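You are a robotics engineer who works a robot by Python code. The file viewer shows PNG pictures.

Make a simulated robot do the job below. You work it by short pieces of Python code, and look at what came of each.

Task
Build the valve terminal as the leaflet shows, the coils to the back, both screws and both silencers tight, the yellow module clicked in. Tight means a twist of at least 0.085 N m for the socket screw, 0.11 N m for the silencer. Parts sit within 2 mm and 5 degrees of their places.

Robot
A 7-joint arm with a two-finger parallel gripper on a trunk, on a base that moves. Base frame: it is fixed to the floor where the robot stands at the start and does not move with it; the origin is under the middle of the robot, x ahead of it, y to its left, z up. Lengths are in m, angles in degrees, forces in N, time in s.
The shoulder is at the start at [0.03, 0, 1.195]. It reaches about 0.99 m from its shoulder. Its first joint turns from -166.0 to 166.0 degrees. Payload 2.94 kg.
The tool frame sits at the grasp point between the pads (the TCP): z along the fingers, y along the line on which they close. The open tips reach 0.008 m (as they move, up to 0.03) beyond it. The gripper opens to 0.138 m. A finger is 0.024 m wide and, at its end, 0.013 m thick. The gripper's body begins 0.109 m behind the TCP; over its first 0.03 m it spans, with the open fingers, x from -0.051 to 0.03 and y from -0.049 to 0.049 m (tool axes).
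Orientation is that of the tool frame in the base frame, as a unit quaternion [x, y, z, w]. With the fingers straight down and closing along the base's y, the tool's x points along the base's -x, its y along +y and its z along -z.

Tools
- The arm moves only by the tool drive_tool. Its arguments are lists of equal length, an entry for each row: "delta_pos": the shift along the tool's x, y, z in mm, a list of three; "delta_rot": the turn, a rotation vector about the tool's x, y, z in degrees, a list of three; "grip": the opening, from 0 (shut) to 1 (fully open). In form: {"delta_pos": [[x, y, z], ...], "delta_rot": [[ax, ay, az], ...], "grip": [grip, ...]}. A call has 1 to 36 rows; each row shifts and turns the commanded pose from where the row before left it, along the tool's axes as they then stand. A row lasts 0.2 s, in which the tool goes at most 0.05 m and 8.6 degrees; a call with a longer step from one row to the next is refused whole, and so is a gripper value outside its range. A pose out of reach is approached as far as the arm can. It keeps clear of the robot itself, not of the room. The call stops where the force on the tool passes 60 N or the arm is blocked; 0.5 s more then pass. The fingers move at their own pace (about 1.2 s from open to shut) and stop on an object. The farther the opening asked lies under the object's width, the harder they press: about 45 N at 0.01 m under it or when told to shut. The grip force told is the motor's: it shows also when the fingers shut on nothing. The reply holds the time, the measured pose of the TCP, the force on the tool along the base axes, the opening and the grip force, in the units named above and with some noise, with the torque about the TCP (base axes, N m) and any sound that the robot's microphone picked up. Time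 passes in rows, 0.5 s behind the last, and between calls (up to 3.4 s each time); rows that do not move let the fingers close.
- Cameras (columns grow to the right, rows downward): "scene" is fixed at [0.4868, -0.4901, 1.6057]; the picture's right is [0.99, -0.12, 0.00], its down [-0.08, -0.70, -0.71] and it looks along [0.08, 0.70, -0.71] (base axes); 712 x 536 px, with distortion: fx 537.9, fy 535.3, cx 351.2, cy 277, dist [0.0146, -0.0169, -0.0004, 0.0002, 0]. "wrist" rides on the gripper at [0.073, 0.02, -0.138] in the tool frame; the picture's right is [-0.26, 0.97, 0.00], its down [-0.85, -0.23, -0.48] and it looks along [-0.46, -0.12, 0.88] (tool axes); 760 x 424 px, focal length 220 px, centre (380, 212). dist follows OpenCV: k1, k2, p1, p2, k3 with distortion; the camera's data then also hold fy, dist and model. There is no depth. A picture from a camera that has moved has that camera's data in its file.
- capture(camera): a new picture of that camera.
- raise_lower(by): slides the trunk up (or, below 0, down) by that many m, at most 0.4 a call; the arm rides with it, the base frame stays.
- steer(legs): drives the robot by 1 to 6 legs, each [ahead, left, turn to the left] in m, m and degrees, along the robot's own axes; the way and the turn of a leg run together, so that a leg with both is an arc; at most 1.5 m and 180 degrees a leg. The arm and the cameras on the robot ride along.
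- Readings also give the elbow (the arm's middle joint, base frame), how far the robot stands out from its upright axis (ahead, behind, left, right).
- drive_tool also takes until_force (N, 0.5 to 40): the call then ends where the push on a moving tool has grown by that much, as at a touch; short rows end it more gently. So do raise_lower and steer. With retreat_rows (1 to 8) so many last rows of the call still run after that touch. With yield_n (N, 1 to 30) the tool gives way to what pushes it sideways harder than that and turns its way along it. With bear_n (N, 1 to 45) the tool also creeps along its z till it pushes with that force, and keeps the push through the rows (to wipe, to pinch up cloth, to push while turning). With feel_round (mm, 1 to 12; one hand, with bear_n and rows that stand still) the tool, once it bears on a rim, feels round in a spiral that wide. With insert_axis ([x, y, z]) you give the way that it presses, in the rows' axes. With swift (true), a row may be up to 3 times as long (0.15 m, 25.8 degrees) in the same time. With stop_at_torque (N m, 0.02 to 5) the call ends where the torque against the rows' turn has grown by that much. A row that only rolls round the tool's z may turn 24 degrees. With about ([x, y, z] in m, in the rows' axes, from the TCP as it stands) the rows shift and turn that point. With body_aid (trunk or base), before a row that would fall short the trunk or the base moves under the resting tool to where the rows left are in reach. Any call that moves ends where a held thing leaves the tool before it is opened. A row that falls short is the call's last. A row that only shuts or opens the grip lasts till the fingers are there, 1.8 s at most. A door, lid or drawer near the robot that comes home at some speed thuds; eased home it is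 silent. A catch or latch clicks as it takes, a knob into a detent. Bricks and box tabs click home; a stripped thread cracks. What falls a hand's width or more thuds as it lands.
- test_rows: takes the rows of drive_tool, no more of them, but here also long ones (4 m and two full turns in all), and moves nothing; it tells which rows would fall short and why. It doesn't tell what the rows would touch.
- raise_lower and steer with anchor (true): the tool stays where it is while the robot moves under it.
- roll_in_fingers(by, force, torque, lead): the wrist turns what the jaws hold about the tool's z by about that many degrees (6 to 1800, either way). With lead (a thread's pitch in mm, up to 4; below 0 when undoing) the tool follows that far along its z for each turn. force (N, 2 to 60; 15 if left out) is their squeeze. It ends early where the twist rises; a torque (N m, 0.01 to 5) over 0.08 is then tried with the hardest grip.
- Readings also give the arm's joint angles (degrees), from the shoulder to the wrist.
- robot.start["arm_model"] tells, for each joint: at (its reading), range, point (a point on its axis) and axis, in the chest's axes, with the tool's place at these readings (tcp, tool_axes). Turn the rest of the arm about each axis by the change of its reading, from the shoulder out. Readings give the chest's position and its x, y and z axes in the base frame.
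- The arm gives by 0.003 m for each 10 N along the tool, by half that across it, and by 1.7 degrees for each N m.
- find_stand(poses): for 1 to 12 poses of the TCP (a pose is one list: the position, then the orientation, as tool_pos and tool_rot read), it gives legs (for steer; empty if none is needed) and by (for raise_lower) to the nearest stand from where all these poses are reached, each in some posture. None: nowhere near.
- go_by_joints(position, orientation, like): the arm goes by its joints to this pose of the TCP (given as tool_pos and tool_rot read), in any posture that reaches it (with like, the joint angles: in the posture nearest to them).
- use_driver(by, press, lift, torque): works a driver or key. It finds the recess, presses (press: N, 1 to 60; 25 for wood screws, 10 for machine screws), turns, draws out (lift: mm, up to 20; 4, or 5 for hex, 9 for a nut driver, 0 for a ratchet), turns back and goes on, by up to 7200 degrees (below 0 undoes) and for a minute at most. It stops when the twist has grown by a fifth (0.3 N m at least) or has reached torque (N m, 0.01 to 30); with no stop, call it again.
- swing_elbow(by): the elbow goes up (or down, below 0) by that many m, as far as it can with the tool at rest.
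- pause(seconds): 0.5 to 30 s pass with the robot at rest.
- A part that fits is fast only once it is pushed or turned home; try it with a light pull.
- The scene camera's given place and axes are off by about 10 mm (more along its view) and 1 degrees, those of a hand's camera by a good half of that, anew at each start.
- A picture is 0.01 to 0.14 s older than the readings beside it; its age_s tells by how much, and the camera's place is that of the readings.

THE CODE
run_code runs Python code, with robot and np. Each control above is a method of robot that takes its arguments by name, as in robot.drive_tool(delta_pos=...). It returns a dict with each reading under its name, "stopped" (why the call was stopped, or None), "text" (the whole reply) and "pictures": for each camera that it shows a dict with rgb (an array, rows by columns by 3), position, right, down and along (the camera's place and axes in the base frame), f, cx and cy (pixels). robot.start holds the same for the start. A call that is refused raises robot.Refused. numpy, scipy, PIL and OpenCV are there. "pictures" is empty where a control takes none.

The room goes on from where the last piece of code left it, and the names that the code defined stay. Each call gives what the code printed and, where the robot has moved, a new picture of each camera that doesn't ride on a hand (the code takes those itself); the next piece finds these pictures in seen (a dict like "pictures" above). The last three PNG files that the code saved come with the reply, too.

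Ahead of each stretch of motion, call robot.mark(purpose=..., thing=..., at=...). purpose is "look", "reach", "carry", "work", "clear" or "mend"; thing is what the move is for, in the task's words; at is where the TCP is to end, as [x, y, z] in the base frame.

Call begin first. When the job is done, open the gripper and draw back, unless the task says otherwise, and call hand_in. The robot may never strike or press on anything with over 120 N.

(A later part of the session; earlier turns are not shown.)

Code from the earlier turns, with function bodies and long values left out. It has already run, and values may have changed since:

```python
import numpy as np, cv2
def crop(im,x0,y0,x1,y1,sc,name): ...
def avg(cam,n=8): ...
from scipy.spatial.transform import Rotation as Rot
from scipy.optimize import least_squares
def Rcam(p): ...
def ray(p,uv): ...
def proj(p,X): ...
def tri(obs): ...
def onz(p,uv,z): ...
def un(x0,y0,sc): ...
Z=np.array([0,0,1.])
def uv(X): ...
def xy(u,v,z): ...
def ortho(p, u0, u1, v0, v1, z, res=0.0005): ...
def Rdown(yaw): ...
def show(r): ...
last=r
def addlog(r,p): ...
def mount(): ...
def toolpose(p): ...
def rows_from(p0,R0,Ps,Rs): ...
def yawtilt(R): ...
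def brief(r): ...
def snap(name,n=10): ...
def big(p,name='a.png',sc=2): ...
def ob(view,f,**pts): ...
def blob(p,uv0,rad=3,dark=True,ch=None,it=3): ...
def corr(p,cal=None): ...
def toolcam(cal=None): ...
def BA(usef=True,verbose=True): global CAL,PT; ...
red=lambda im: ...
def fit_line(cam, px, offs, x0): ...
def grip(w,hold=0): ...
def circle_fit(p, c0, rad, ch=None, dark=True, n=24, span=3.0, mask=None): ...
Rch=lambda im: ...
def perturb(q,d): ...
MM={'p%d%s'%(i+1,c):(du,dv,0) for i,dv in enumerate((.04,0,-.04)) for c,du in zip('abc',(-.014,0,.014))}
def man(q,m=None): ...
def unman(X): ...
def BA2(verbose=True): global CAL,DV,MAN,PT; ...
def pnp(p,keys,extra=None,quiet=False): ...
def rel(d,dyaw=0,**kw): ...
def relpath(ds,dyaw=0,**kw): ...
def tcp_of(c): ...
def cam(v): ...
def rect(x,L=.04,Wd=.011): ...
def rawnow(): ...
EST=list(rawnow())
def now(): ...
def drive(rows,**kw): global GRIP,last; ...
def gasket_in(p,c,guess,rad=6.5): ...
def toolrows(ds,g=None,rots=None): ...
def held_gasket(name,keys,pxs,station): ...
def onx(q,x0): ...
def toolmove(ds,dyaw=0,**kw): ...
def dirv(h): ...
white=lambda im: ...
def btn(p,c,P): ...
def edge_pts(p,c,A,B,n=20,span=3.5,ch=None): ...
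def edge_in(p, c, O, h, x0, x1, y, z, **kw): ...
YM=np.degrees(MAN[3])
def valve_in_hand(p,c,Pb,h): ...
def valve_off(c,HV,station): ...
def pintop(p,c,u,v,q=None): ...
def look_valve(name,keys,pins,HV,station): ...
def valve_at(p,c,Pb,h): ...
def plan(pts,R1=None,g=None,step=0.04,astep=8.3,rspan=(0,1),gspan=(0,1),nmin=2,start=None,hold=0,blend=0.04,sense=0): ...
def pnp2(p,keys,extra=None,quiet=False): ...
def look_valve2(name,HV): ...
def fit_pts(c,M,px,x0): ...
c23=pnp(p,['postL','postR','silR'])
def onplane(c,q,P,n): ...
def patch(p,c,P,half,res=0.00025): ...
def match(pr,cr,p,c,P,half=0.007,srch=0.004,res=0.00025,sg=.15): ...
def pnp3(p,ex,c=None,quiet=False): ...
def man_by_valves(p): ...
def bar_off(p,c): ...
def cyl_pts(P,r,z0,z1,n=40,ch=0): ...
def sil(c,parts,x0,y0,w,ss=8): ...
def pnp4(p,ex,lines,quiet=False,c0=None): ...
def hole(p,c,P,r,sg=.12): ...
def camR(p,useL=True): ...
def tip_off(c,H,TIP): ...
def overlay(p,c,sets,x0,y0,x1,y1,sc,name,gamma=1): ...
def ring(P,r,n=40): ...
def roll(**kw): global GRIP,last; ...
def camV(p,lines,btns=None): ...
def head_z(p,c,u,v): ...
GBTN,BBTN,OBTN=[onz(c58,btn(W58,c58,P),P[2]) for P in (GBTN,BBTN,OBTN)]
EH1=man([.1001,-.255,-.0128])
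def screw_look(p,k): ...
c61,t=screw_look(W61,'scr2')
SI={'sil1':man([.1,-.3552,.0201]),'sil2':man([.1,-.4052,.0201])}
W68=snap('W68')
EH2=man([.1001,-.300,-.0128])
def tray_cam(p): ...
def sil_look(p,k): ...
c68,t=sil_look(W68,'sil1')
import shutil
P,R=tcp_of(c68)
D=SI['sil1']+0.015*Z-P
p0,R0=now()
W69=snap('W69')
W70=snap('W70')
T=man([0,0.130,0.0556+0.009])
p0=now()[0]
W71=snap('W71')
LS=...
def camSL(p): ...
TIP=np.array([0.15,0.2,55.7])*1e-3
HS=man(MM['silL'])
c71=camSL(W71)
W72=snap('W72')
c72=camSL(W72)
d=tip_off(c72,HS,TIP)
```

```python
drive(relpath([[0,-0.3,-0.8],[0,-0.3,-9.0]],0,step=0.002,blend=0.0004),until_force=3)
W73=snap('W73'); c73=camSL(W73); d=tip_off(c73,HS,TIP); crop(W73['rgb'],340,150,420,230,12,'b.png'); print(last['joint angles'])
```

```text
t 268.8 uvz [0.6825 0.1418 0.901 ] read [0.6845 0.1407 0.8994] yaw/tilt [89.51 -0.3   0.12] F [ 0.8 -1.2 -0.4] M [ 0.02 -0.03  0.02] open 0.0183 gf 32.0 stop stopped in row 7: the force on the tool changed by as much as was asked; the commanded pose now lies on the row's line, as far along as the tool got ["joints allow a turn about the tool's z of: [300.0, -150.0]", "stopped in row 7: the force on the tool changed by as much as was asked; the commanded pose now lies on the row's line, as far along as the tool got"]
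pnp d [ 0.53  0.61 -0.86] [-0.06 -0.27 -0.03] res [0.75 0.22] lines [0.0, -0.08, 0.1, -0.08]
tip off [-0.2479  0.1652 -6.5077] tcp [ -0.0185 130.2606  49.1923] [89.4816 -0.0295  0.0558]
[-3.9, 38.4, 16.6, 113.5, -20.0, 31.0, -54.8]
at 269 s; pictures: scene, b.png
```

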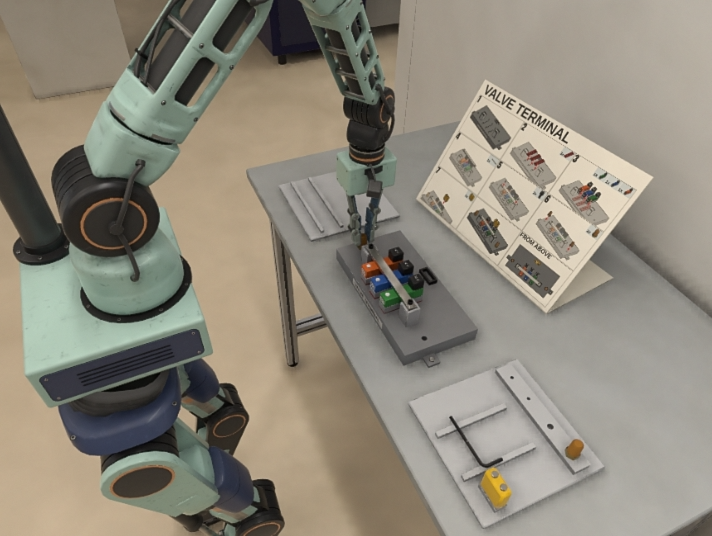

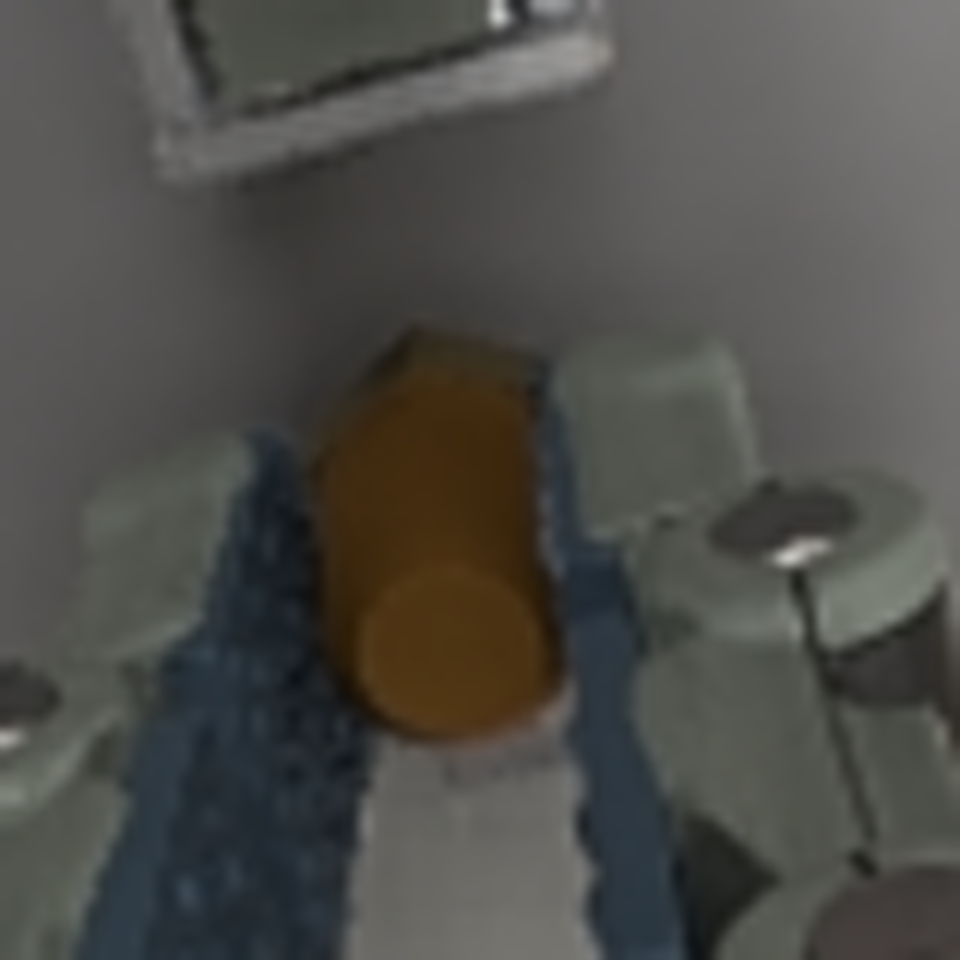

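```python
robot.mark(purpose='work',thing='first silencer',at=list(man([0,0.13,0.046])))
r=roll(by=1700,force=15,torque=0.2,lead=1.0)
W74=snap('W74'); big(W74); crop(W74['rgb'],340,150,420,230,12,'b.png')
```

```text
t 314.6 uvz [0.6842 0.141  0.8952] read [0.6841 0.1418 0.8951] yaw/tilt [-17.81  -0.05  -0.17] F [-0.4  0.2  0.6] M [0.   0.01 0.01] open 0.0272 gf 0.0 stop the twist at the wrist rose to the torque asked for ['mean force: [0.11, -0.2, 0.1]', 'fingers rolled: 1067.0', 'strokes: 9', 'stopped: the twist at the wrist rose to the torque asked for']
at 315 s; pictures: scene, a.png, b.png
```

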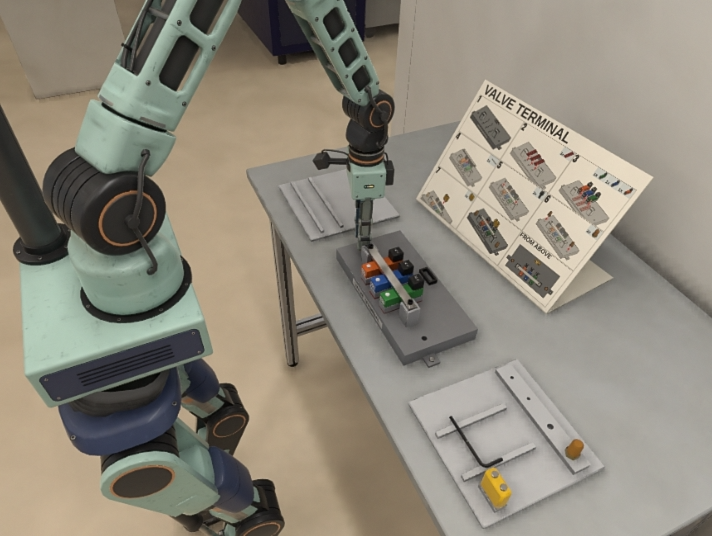

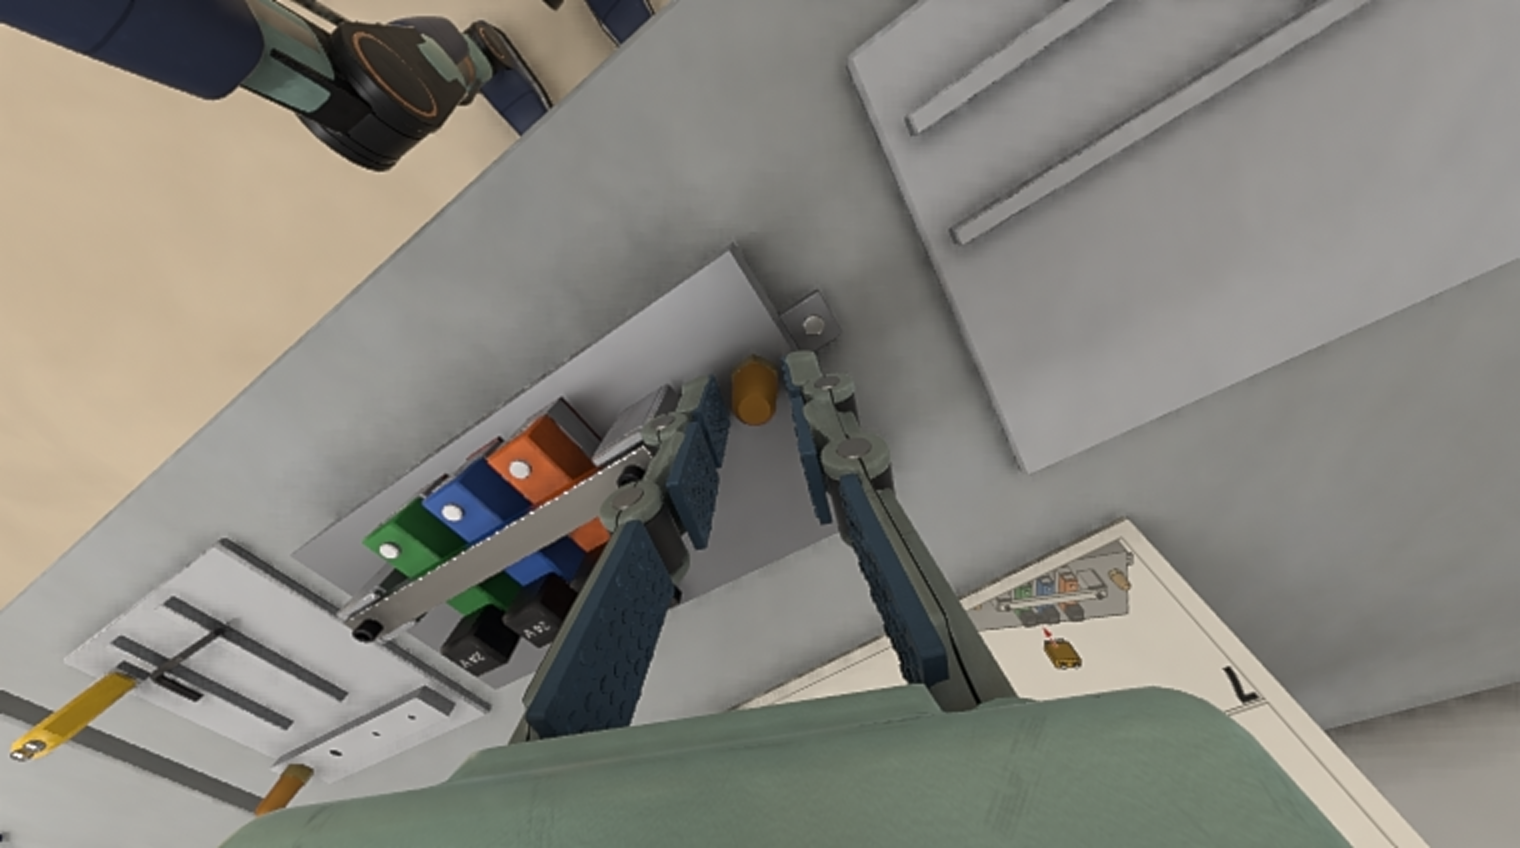

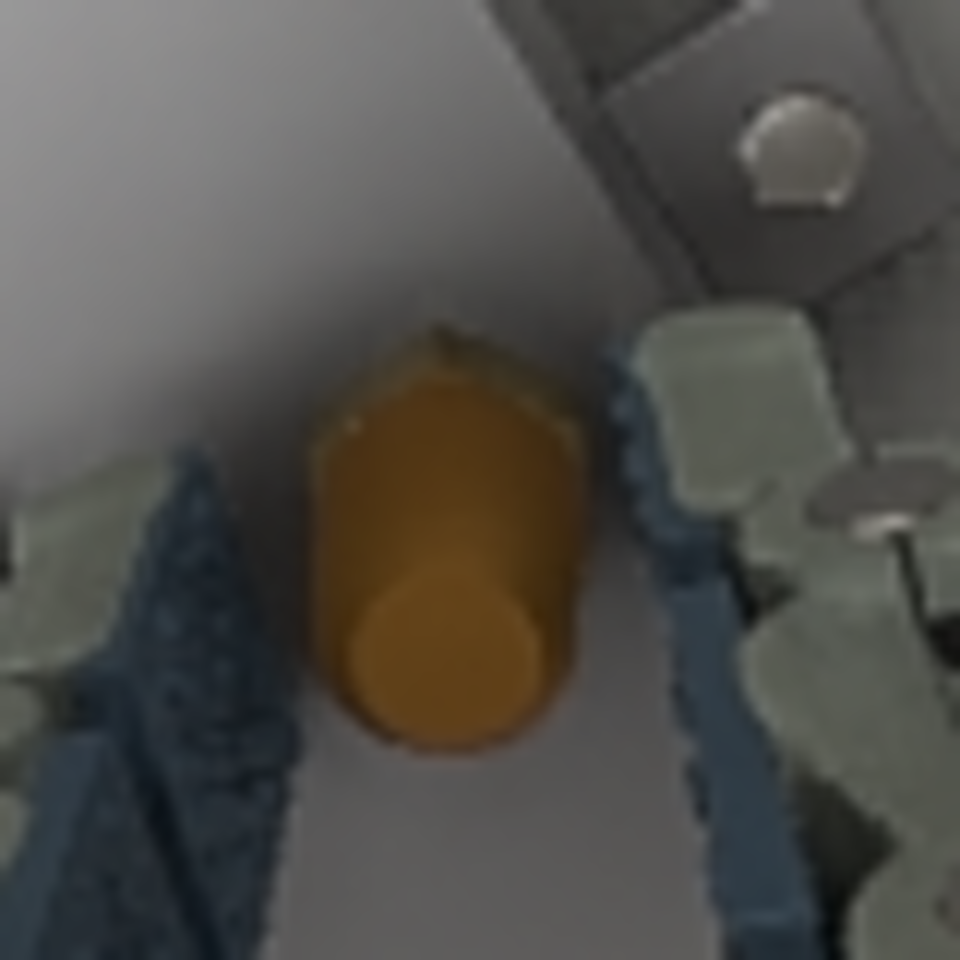

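```python
def hexfit(c,px,A,z0,r=None):
    def f(x): 
        rr=r or x[1]
        return (proj(c,[man([A[0]+rr*np.cos(x[2]+sg*k*np.pi/3),A[1]+rr*np.sin(x[2]+sg*k*np.pi/3),x[0]]) for k in range(len(px))])-px).ravel()
    best=None
    for sg in (1,-1):
        for a in np.arange(6):
            s=least_squares(f,[z0,.01,a],x_scale=[.001,.001,.1])
            if best is None or s.cost<best.cost: best=s
    return (best.x[:2]*1e3).round(2),round(best.cost,2)
b61=un(235,180,12); k23=un(85,285,14)
print(hexfit(c61,[b61(*q) for q in [(383,268),(522,302),(585,408)]],(.1,-.4052),-.012),hexfit(c61,[b61(*q) for q in [(972,118),(1110,152),(1165,275)]],(.1,-.3552),-.012))
print(hexfit(c23,[k23(*q) for q in [(477,262),(607,283),(700,360)]],(.1,-.4052),-.012),hexfit(c23,[k23(*q) for q in [(925,163),(1057,184),(1144,260)]],(.1,-.3552),-.012))
c74=camV(W74,[([-.0495,-.14,0],[-.0495,-.09,0]),([-.0495,.08,0],[-.0495,.145,0]),([-.047,.1498,0],[-.005,.1498,0]),([.0997,.04,0],[.0997,.14,0])])
k74=un(340,150,12)
def axis_z(c,q,u,v):
    o,d=ray(c,q); A=man([u,v,0]); t=((A-o)[:2]@d[:2])/(d[:2]@d[:2]); return (unman(o+t*d)*1e3).round(2)
print('top',axis_z(c74,k74(447,657),0,.13),'tcp',unman(tcp_of(c74)[0])*1e3)
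overlay(W74,c74,[(ring(HS,.0103),(255,0,0)),(ring(HS+.031*Z,.0058),(0,0,255))],345,160,415,230,14,'b.png',.7)
S2=avg('scene',10); crop(S2['rgb'],335,200,415,290,12,'a.png')
```

```text
(array([-12.68, -10.61]), np.float64(0.19)) (array([-12.49,  10.86]), np.float64(0.12))
(array([-11.41, -10.95]), np.float64(0.03)) (array([-11.53,  10.86]), np.float64(0.08))
pnp d [0.19 0.57 0.4 ] [ 0.   -0.1   0.01] res [0.66 0.51 0.4 ] lines [-0.76, -0.12, 0.08, -0.01]
top [  0.01 130.01  32.63] tcp [  0.9248 129.6693  44.7385]
at 315 s; pictures: b.png, a.png
```

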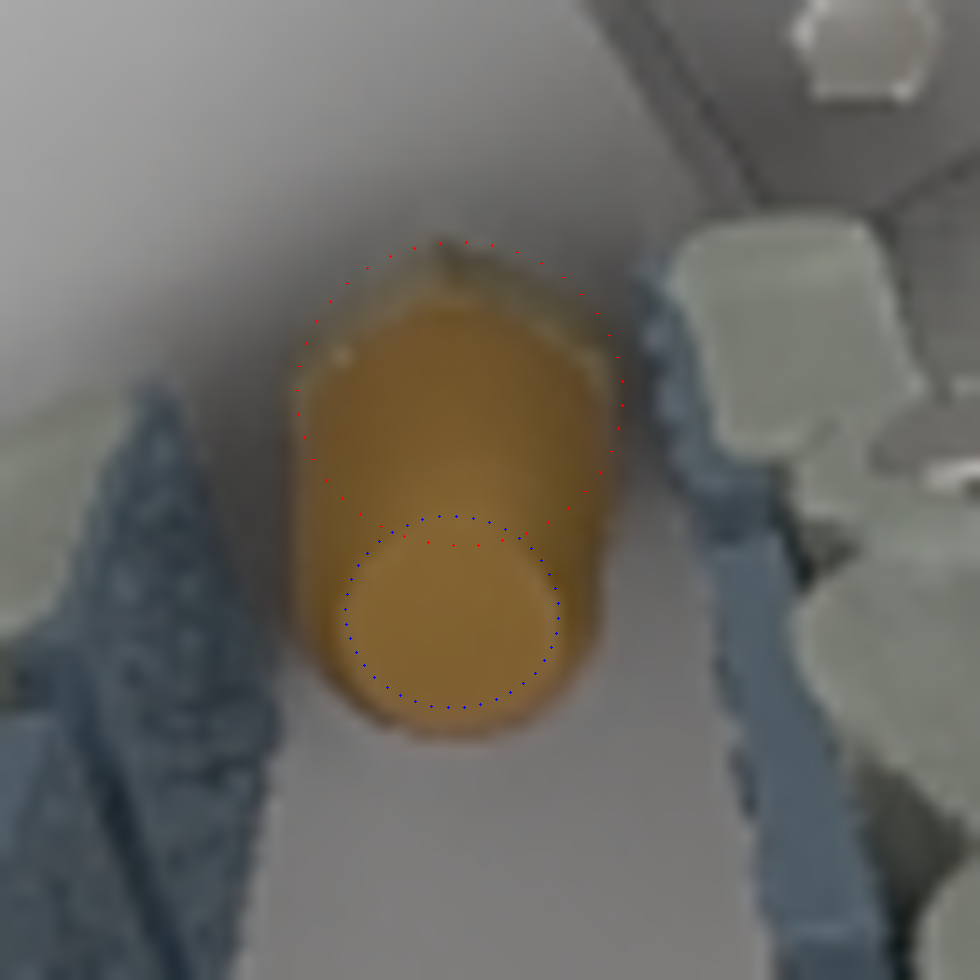

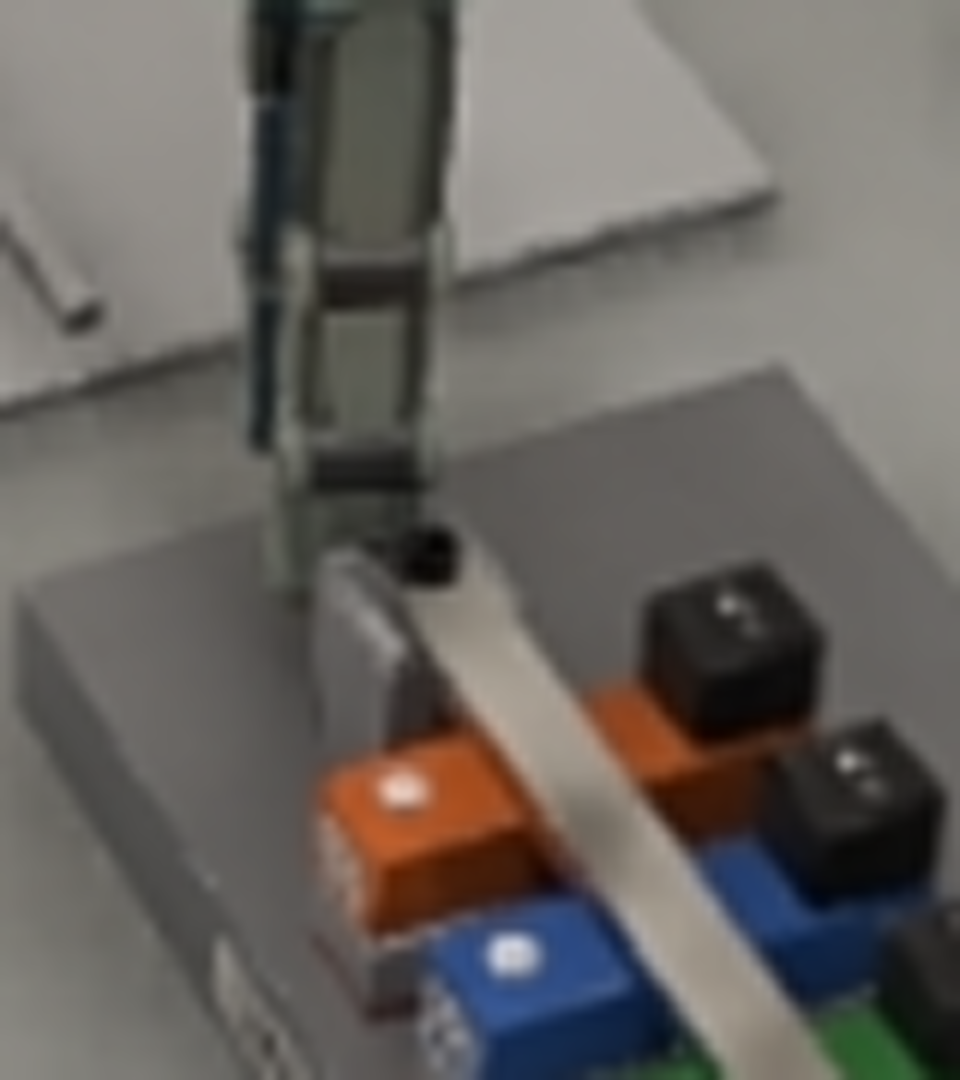

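```python
robot.mark(purpose='clear',thing='first silencer',at=list(now()[0]+0.05*Z))
T=SI['sil2']+0.015*Z
robot.mark(purpose='reach',thing='second silencer',at=list(T))
p0=now()[0]; EST[1]=Rdown(17.5+yawtilt(EST[1])[0])
rows=plan([np.r_[p0[:2],0.968],np.r_[T[:2],0.955],T+0.028*Z],Rdown(YM),rspan=(.12,.85),hold=1,blend=0.02)
print(robot.test_rows(**rows)['text'])
drive(rows)
W75=snap('W75'); big(W75)
EH3=man([.1,-.3552,-.0128])
def tray_cam(p):
    c=corr(p); return pnp4(p,[hole(p,c,EH1,.0033,.15),hole(p,c,EH2,.0033,.15),hole(p,c,EH3,.0055,.15)],[([.04,-.1498,0],[.095,-.1498,0]),([.0997,-.145,0],[.0997,-.11,0])])
c75,t=sil_look(W75,'sil2')
```

```text
every row is in reach
t 319.0 uvz [ 0.7791 -0.3931  0.9155] read [ 0.7787 -0.3931  0.914 ] yaw/tilt [-0.44  0.09  0.06] F [ 0.4 -0.1  0.8] M [ 0.02 -0.02  0.  ] open 0.0276 gf 0.1 stop None ["joints allow a turn about the tool's z of: [230.0, -150.0]"]
pnp d [ 0.32 -0.76  0.7 ] [0.01 0.01 0.04] res [0.43 0.04 0.1 ] lines [0.1, 0.1]
tcp [  99.0914 -405.084    65.2548] [-0.4056  0.0808  0.0728] sil2 top in tool [-0.8454 -0.1731 45.1559]
at 319 s; pictures: scene, a.png, b.png
```

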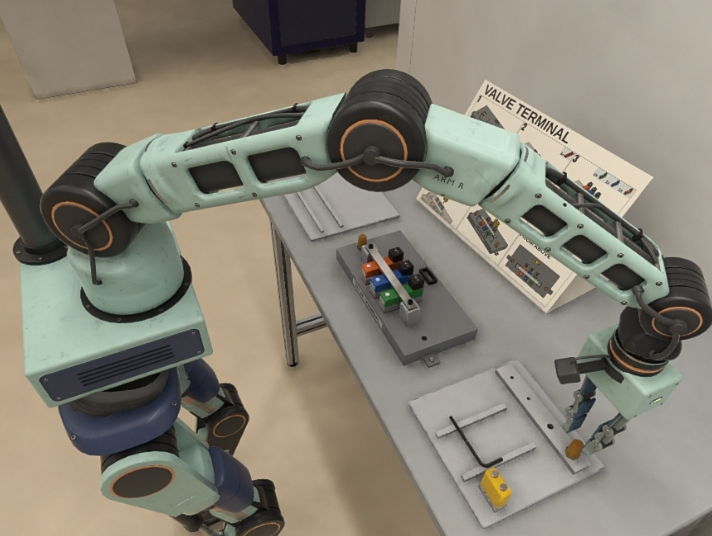

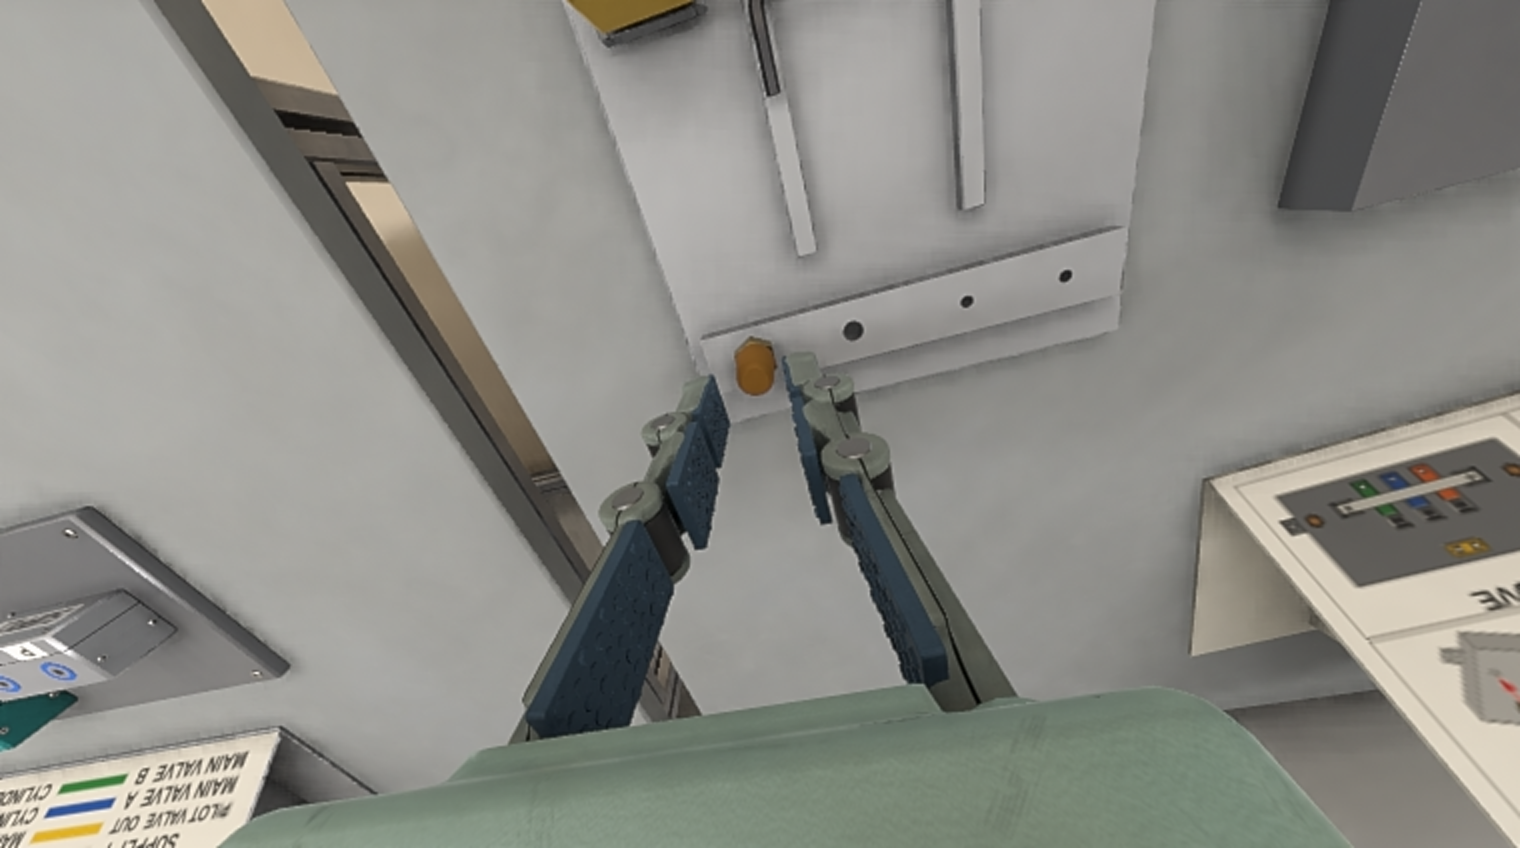

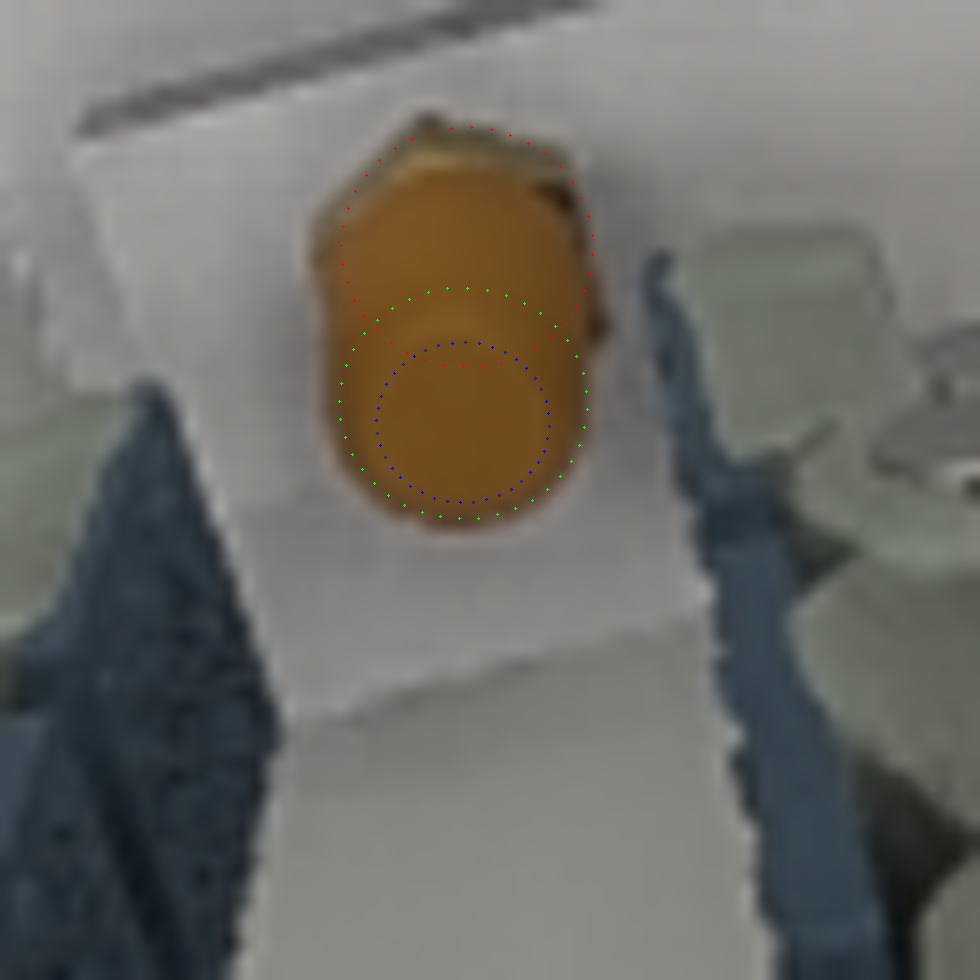

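```python
drive(toolmove([[-0.6,-0.45,29.6]],step=0.015))
grip(0.009)
W76=snap('W76'); c76,t=sil_look(W76,'sil2'); shutil.copy('b.png','c.png')
P,R=tcp_of(c76); TIP=R.inv().apply(SI['sil2']-0.041*Z-P); TIP[1]=0.0002; print(TIP*1e3)
assert 0.014<last['opening']<0.019
T=man([0.0005,-0.1305,0.0565+0.009])
robot.mark(purpose='carry',thing='second silencer',at=list(man([0,-0.13,0.05])))
p0=now()[0]
drive(plan([np.r_[p0[:2],0.94],np.r_[T[:2],0.94],T],Rdown(YM+90),hold=1,blend=0.022,step=0.04,rspan=(.08,.92)))
W77=snap('W77'); big(W77); crop(W77['rgb'],340,150,420,230,12,'b.png')
```

```text
t 319.9 uvz [ 0.7789 -0.3928  0.8859] read [ 0.7792 -0.3948  0.8855] yaw/tilt [-0.47  0.13  0.01] F [ 0.9 -0.4 -1.1] M [ 0.01 -0.01  0.01] open 0.0276 gf 0.1 stop None ["joints allow a turn about the tool's z of: [230.0, -150.0]"]
t 320.6 uvz [ 0.7791 -0.3929  0.8857] read [ 0.7793 -0.3948  0.8854] yaw/tilt [-0.47  0.13  0.02] F [0.1 0.5 0.4] M [ 0.02 -0.03 -0.04] open 0.0181 gf 33.7 stop None ['mean force: [0.26, -0.03, 0.41]', "joints allow a turn about the tool's z of: [230.0, -150.0]"]
pnp d [ 0.59 -0.91  0.29] [ 0.09 -0.05 -0.31] res [0.47 0.11 0.11] lines [0.29, -0.91]
tcp [  99.3615 -405.268    35.0611] [-0.7782  0.1819  0.1071] sil2 top in tool [-0.5909  0.044  14.9632]
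[-0.4618  0.2    55.9629]
t 324.2 uvz [ 0.6825 -0.1168  0.9159] read [ 0.6834 -0.1185  0.9151] yaw/tilt [89.55 -0.27  0.11] F [-0.7 -0.6  0.2] M [-0.02 -0.    0.03] open 0.0181 gf 33.6 stop None ["joints allow a turn about the tool's z of: [330.0, -120.0]"]
at 324 s; pictures: scene, c.png, a.png, b.png
```

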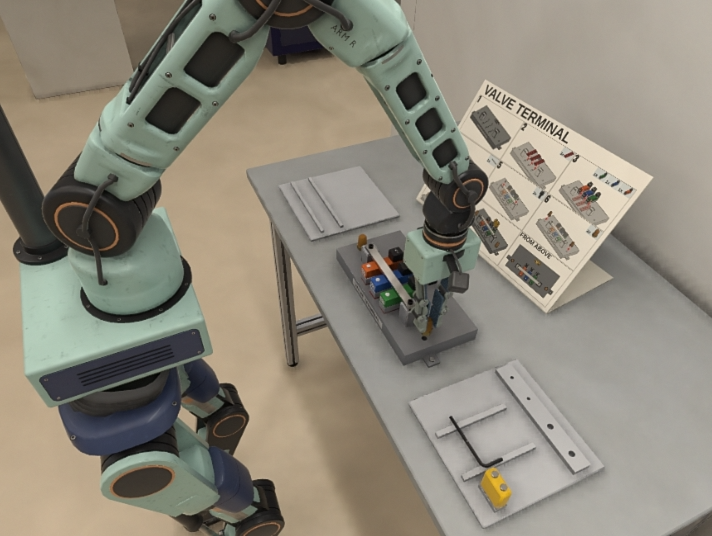

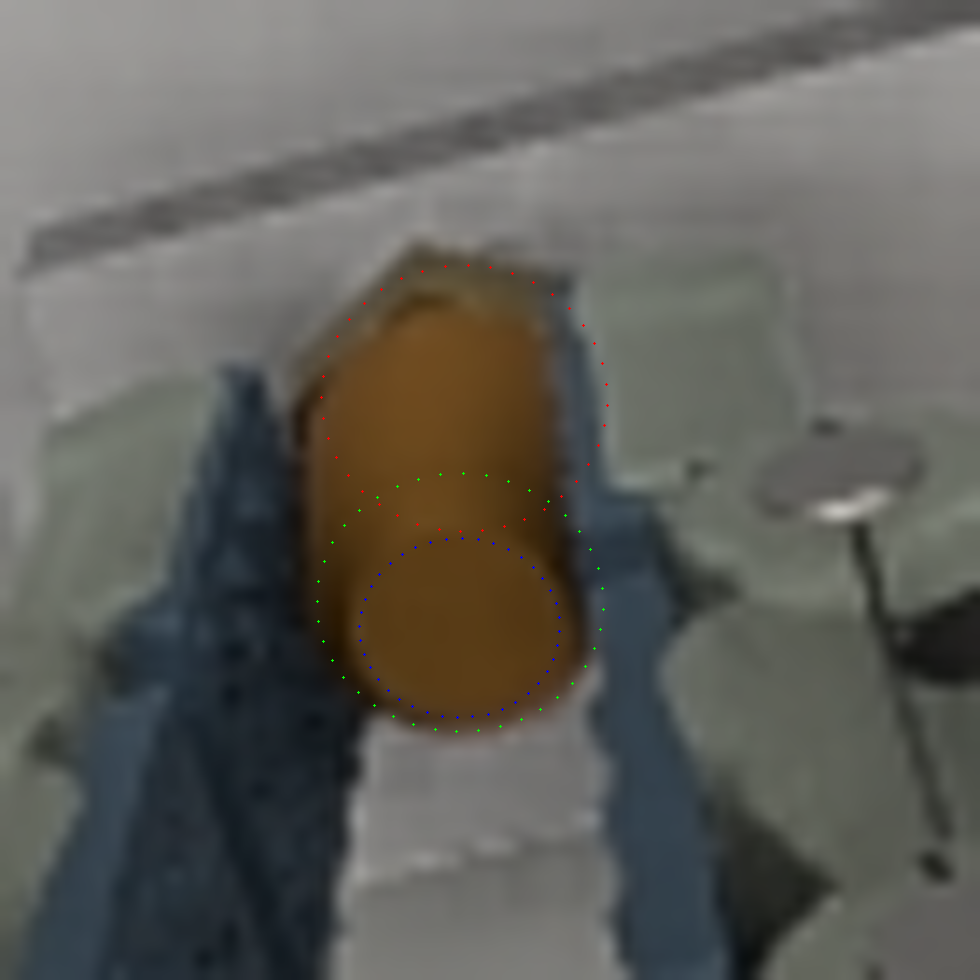

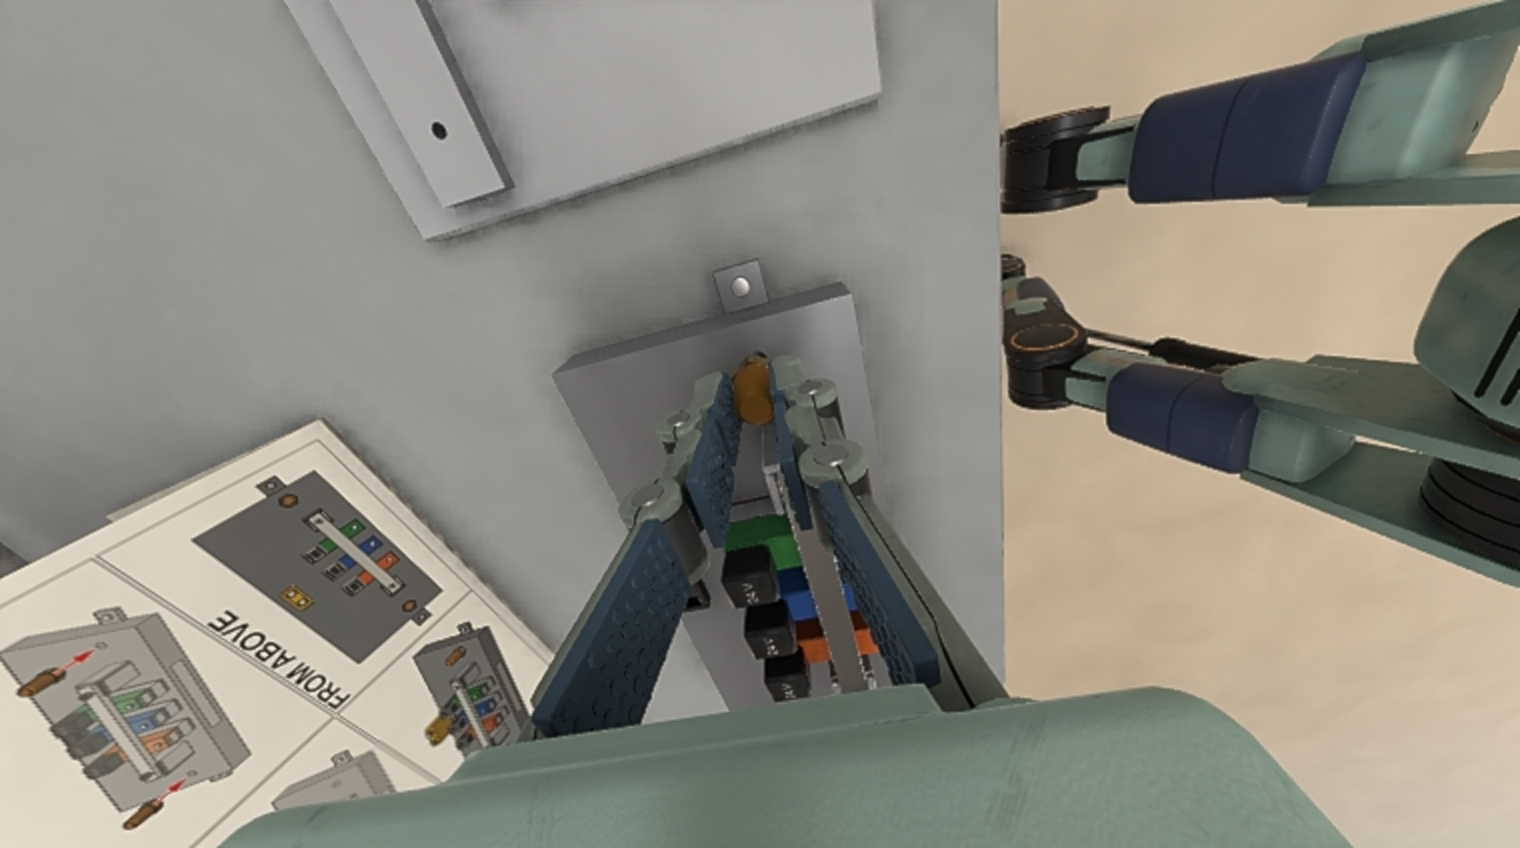

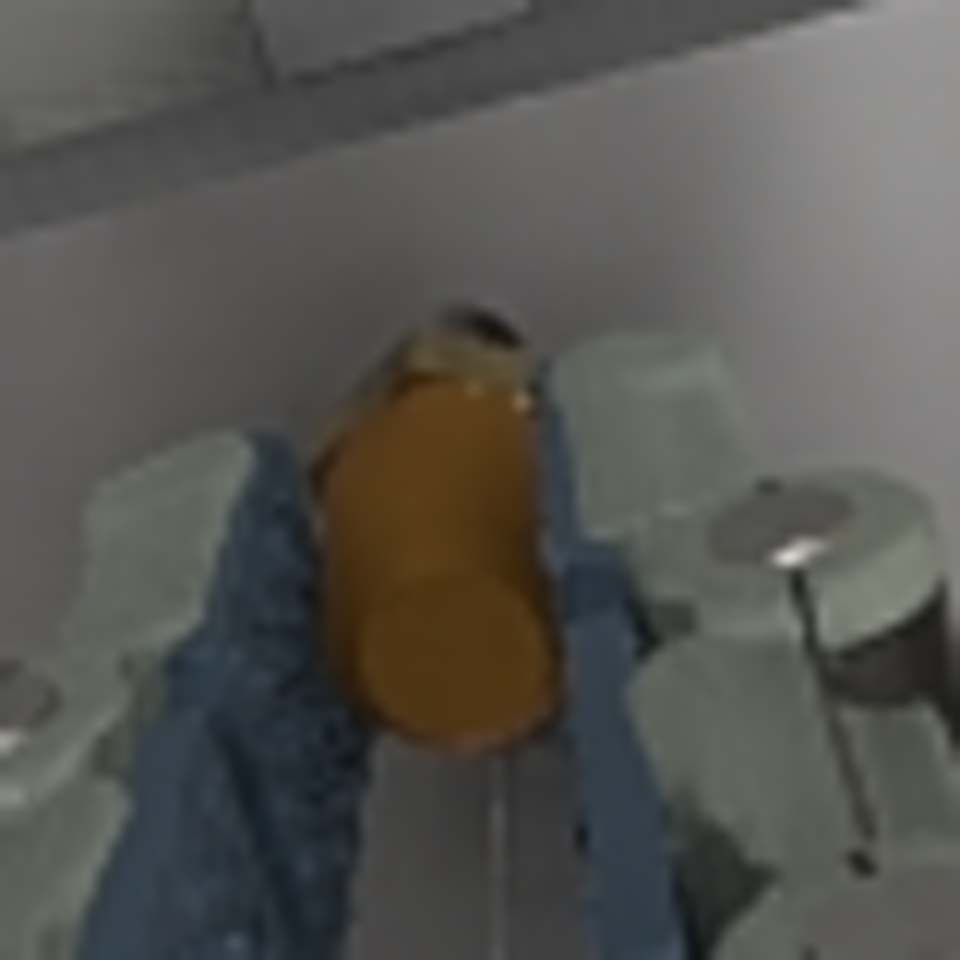

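```python
LSR=[([-.0495,-.147,0],[-.0495,-.09,0]),([.0997,-.147,0],[.0997,-.07,0]),([.02,-.1496,0],[.097,-.1496,0]),([-.047,-.1496,0],[.02,-.1496,0])]
def camSR(p):
    c=corr(p); return pnp4(p,[hole(p,c,EH1,.0033,.4)],LSR)
TIP=np.array([-0.05,0.2,55.8])*1e-3; HS=man(MM['silR'])
c77=camSR(W77); d=tip_off(c77,HS,TIP)
drive(rel([-.8*d[0],-.55*d[1],-(d[2]-2.3)],0,step=0.004))
W78=snap('W78'); c78=camSR(W78); d=tip_off(c78,HS,TIP)
if np.hypot(*d[:2])<0.9:
    drive(relpath([[-.5*d[0],-.5*d[1],-0.8],[-.5*d[0],-.5*d[1],-d[2]-8.0]],0,step=0.002,blend=0.0004),until_force=3)
    W79=snap('W79'); c79=camSR(W79); d=tip_off(c79,HS,TIP); crop(W79['rgb'],340,150,420,230,12,'b.png')
    S3=avg('scene',10); crop(S3['rgb'],395,295,455,355,16,'a.png')
```

```text
pnp d [ 0.43 -0.32  0.45] [-0.03 -0.01 -0.01] res [0.63] lines [-0.08, 0.07, 0.0, 0.02]
tip off [0.4037 0.9953 9.5449] tcp [   0.8557 -129.1334   65.3433] [89.5397 -0.2583  0.0821]
t 324.9 uvz [ 0.6823 -0.1181  0.9097] read [ 0.6833 -0.1195  0.9088] yaw/tilt [89.51 -0.26 -0.02] F [-0.4 -1.6 -0.1] M [ 0.01 -0.    0.  ] open 0.0181 gf 33.7 stop None ["joints allow a turn about the tool's z of: [330.0, -120.0]"]
pnp d [ 0.2   0.07 -0.34] [-0.01  0.   -0.04] res [0.57] lines [-0.05, 0.01, -0.03, 0.06]
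tip off [-0.0267  0.0127  2.6079] tcp [   0.424  -130.0031   58.4064] [89.467  -0.2578 -0.0341]
t 326.8 uvz [ 0.6817 -0.1186  0.9004] read [ 0.6816 -0.1193  0.8998] yaw/tilt [89.45 -0.22  0.06] F [-0.6 -0.5  0.3] M [-0.03  0.03  0.01] open 0.0181 gf 27.5 stop stopped in row 7: the force on the tool changed by as much as was asked; the commanded pose now lies on the row's line, as far along as the tool got ["joints allow a turn about the tool's z of: [330.0, -120.0]", "stopped in row 7: the force on the tool changed by as much as was asked; the commanded pose now lies on the row's line, as far along as the tool got"]
pnp d [0.45 0.82 0.66] [-0.   -0.01 -0.03] res [0.51] lines [-0.04, 0.0, -0.0, 0.05]
tip off [-0.3216  0.37   -5.6582] tcp [   0.0886 -129.7413   50.1405] [89.4191 -0.2156  0.0635]
at 327 s; pictures: scene, b.png, a.png
```

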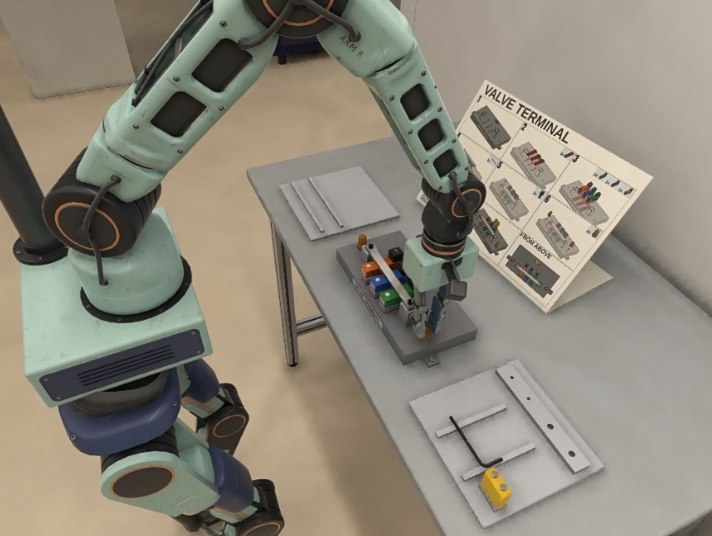

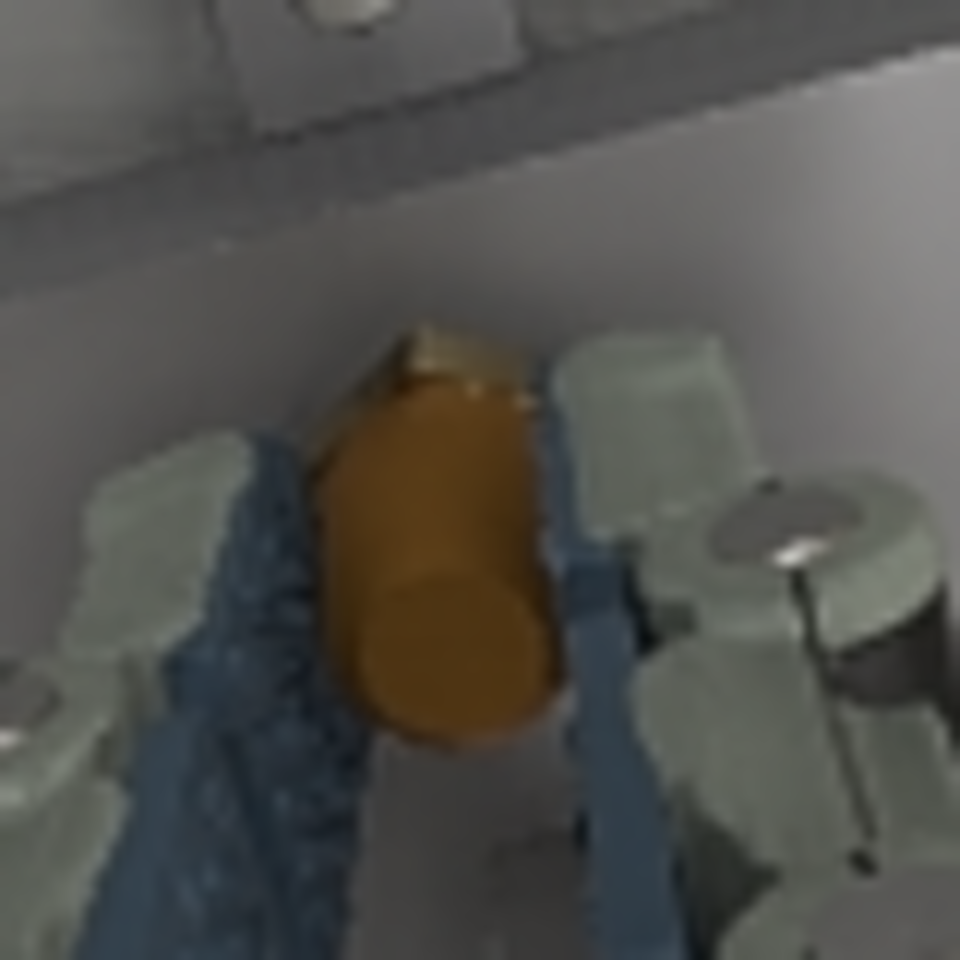

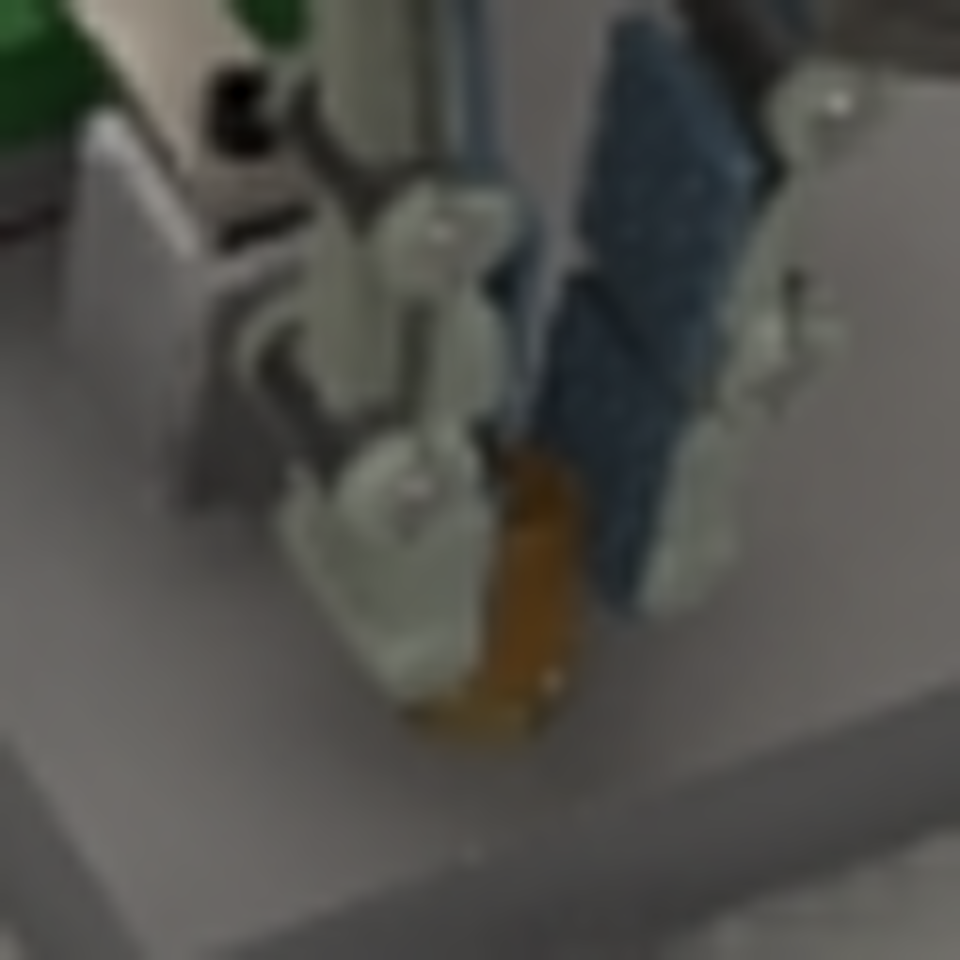

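```python
robot.mark(purpose='work',thing='second silencer',at=list(man([0,-0.13,0.046])))
r=roll(by=1500,force=15,torque=0.2,lead=1.0)
W80=snap('W80'); big(W80); crop(W80['rgb'],340,150,420,230,12,'b.png')
```

```text
t 373.6 uvz [ 0.6812 -0.1165  0.8968] read [ 0.6809 -0.1173  0.8958] yaw/tilt [32.39 -0.1  -0.66] F [ 0.7  0.7 -0.8] M [0.01 0.01 0.03] open 0.0264 gf 0.0 stop the twist at the wrist rose to the torque asked for ['mean force: [-0.37, 0.05, -0.11]', 'fingers rolled: 1072.0', 'strokes: 9', 'stopped: the twist at the wrist rose to the torque asked for']
at 374 s; pictures: scene, a.png, b.png
```

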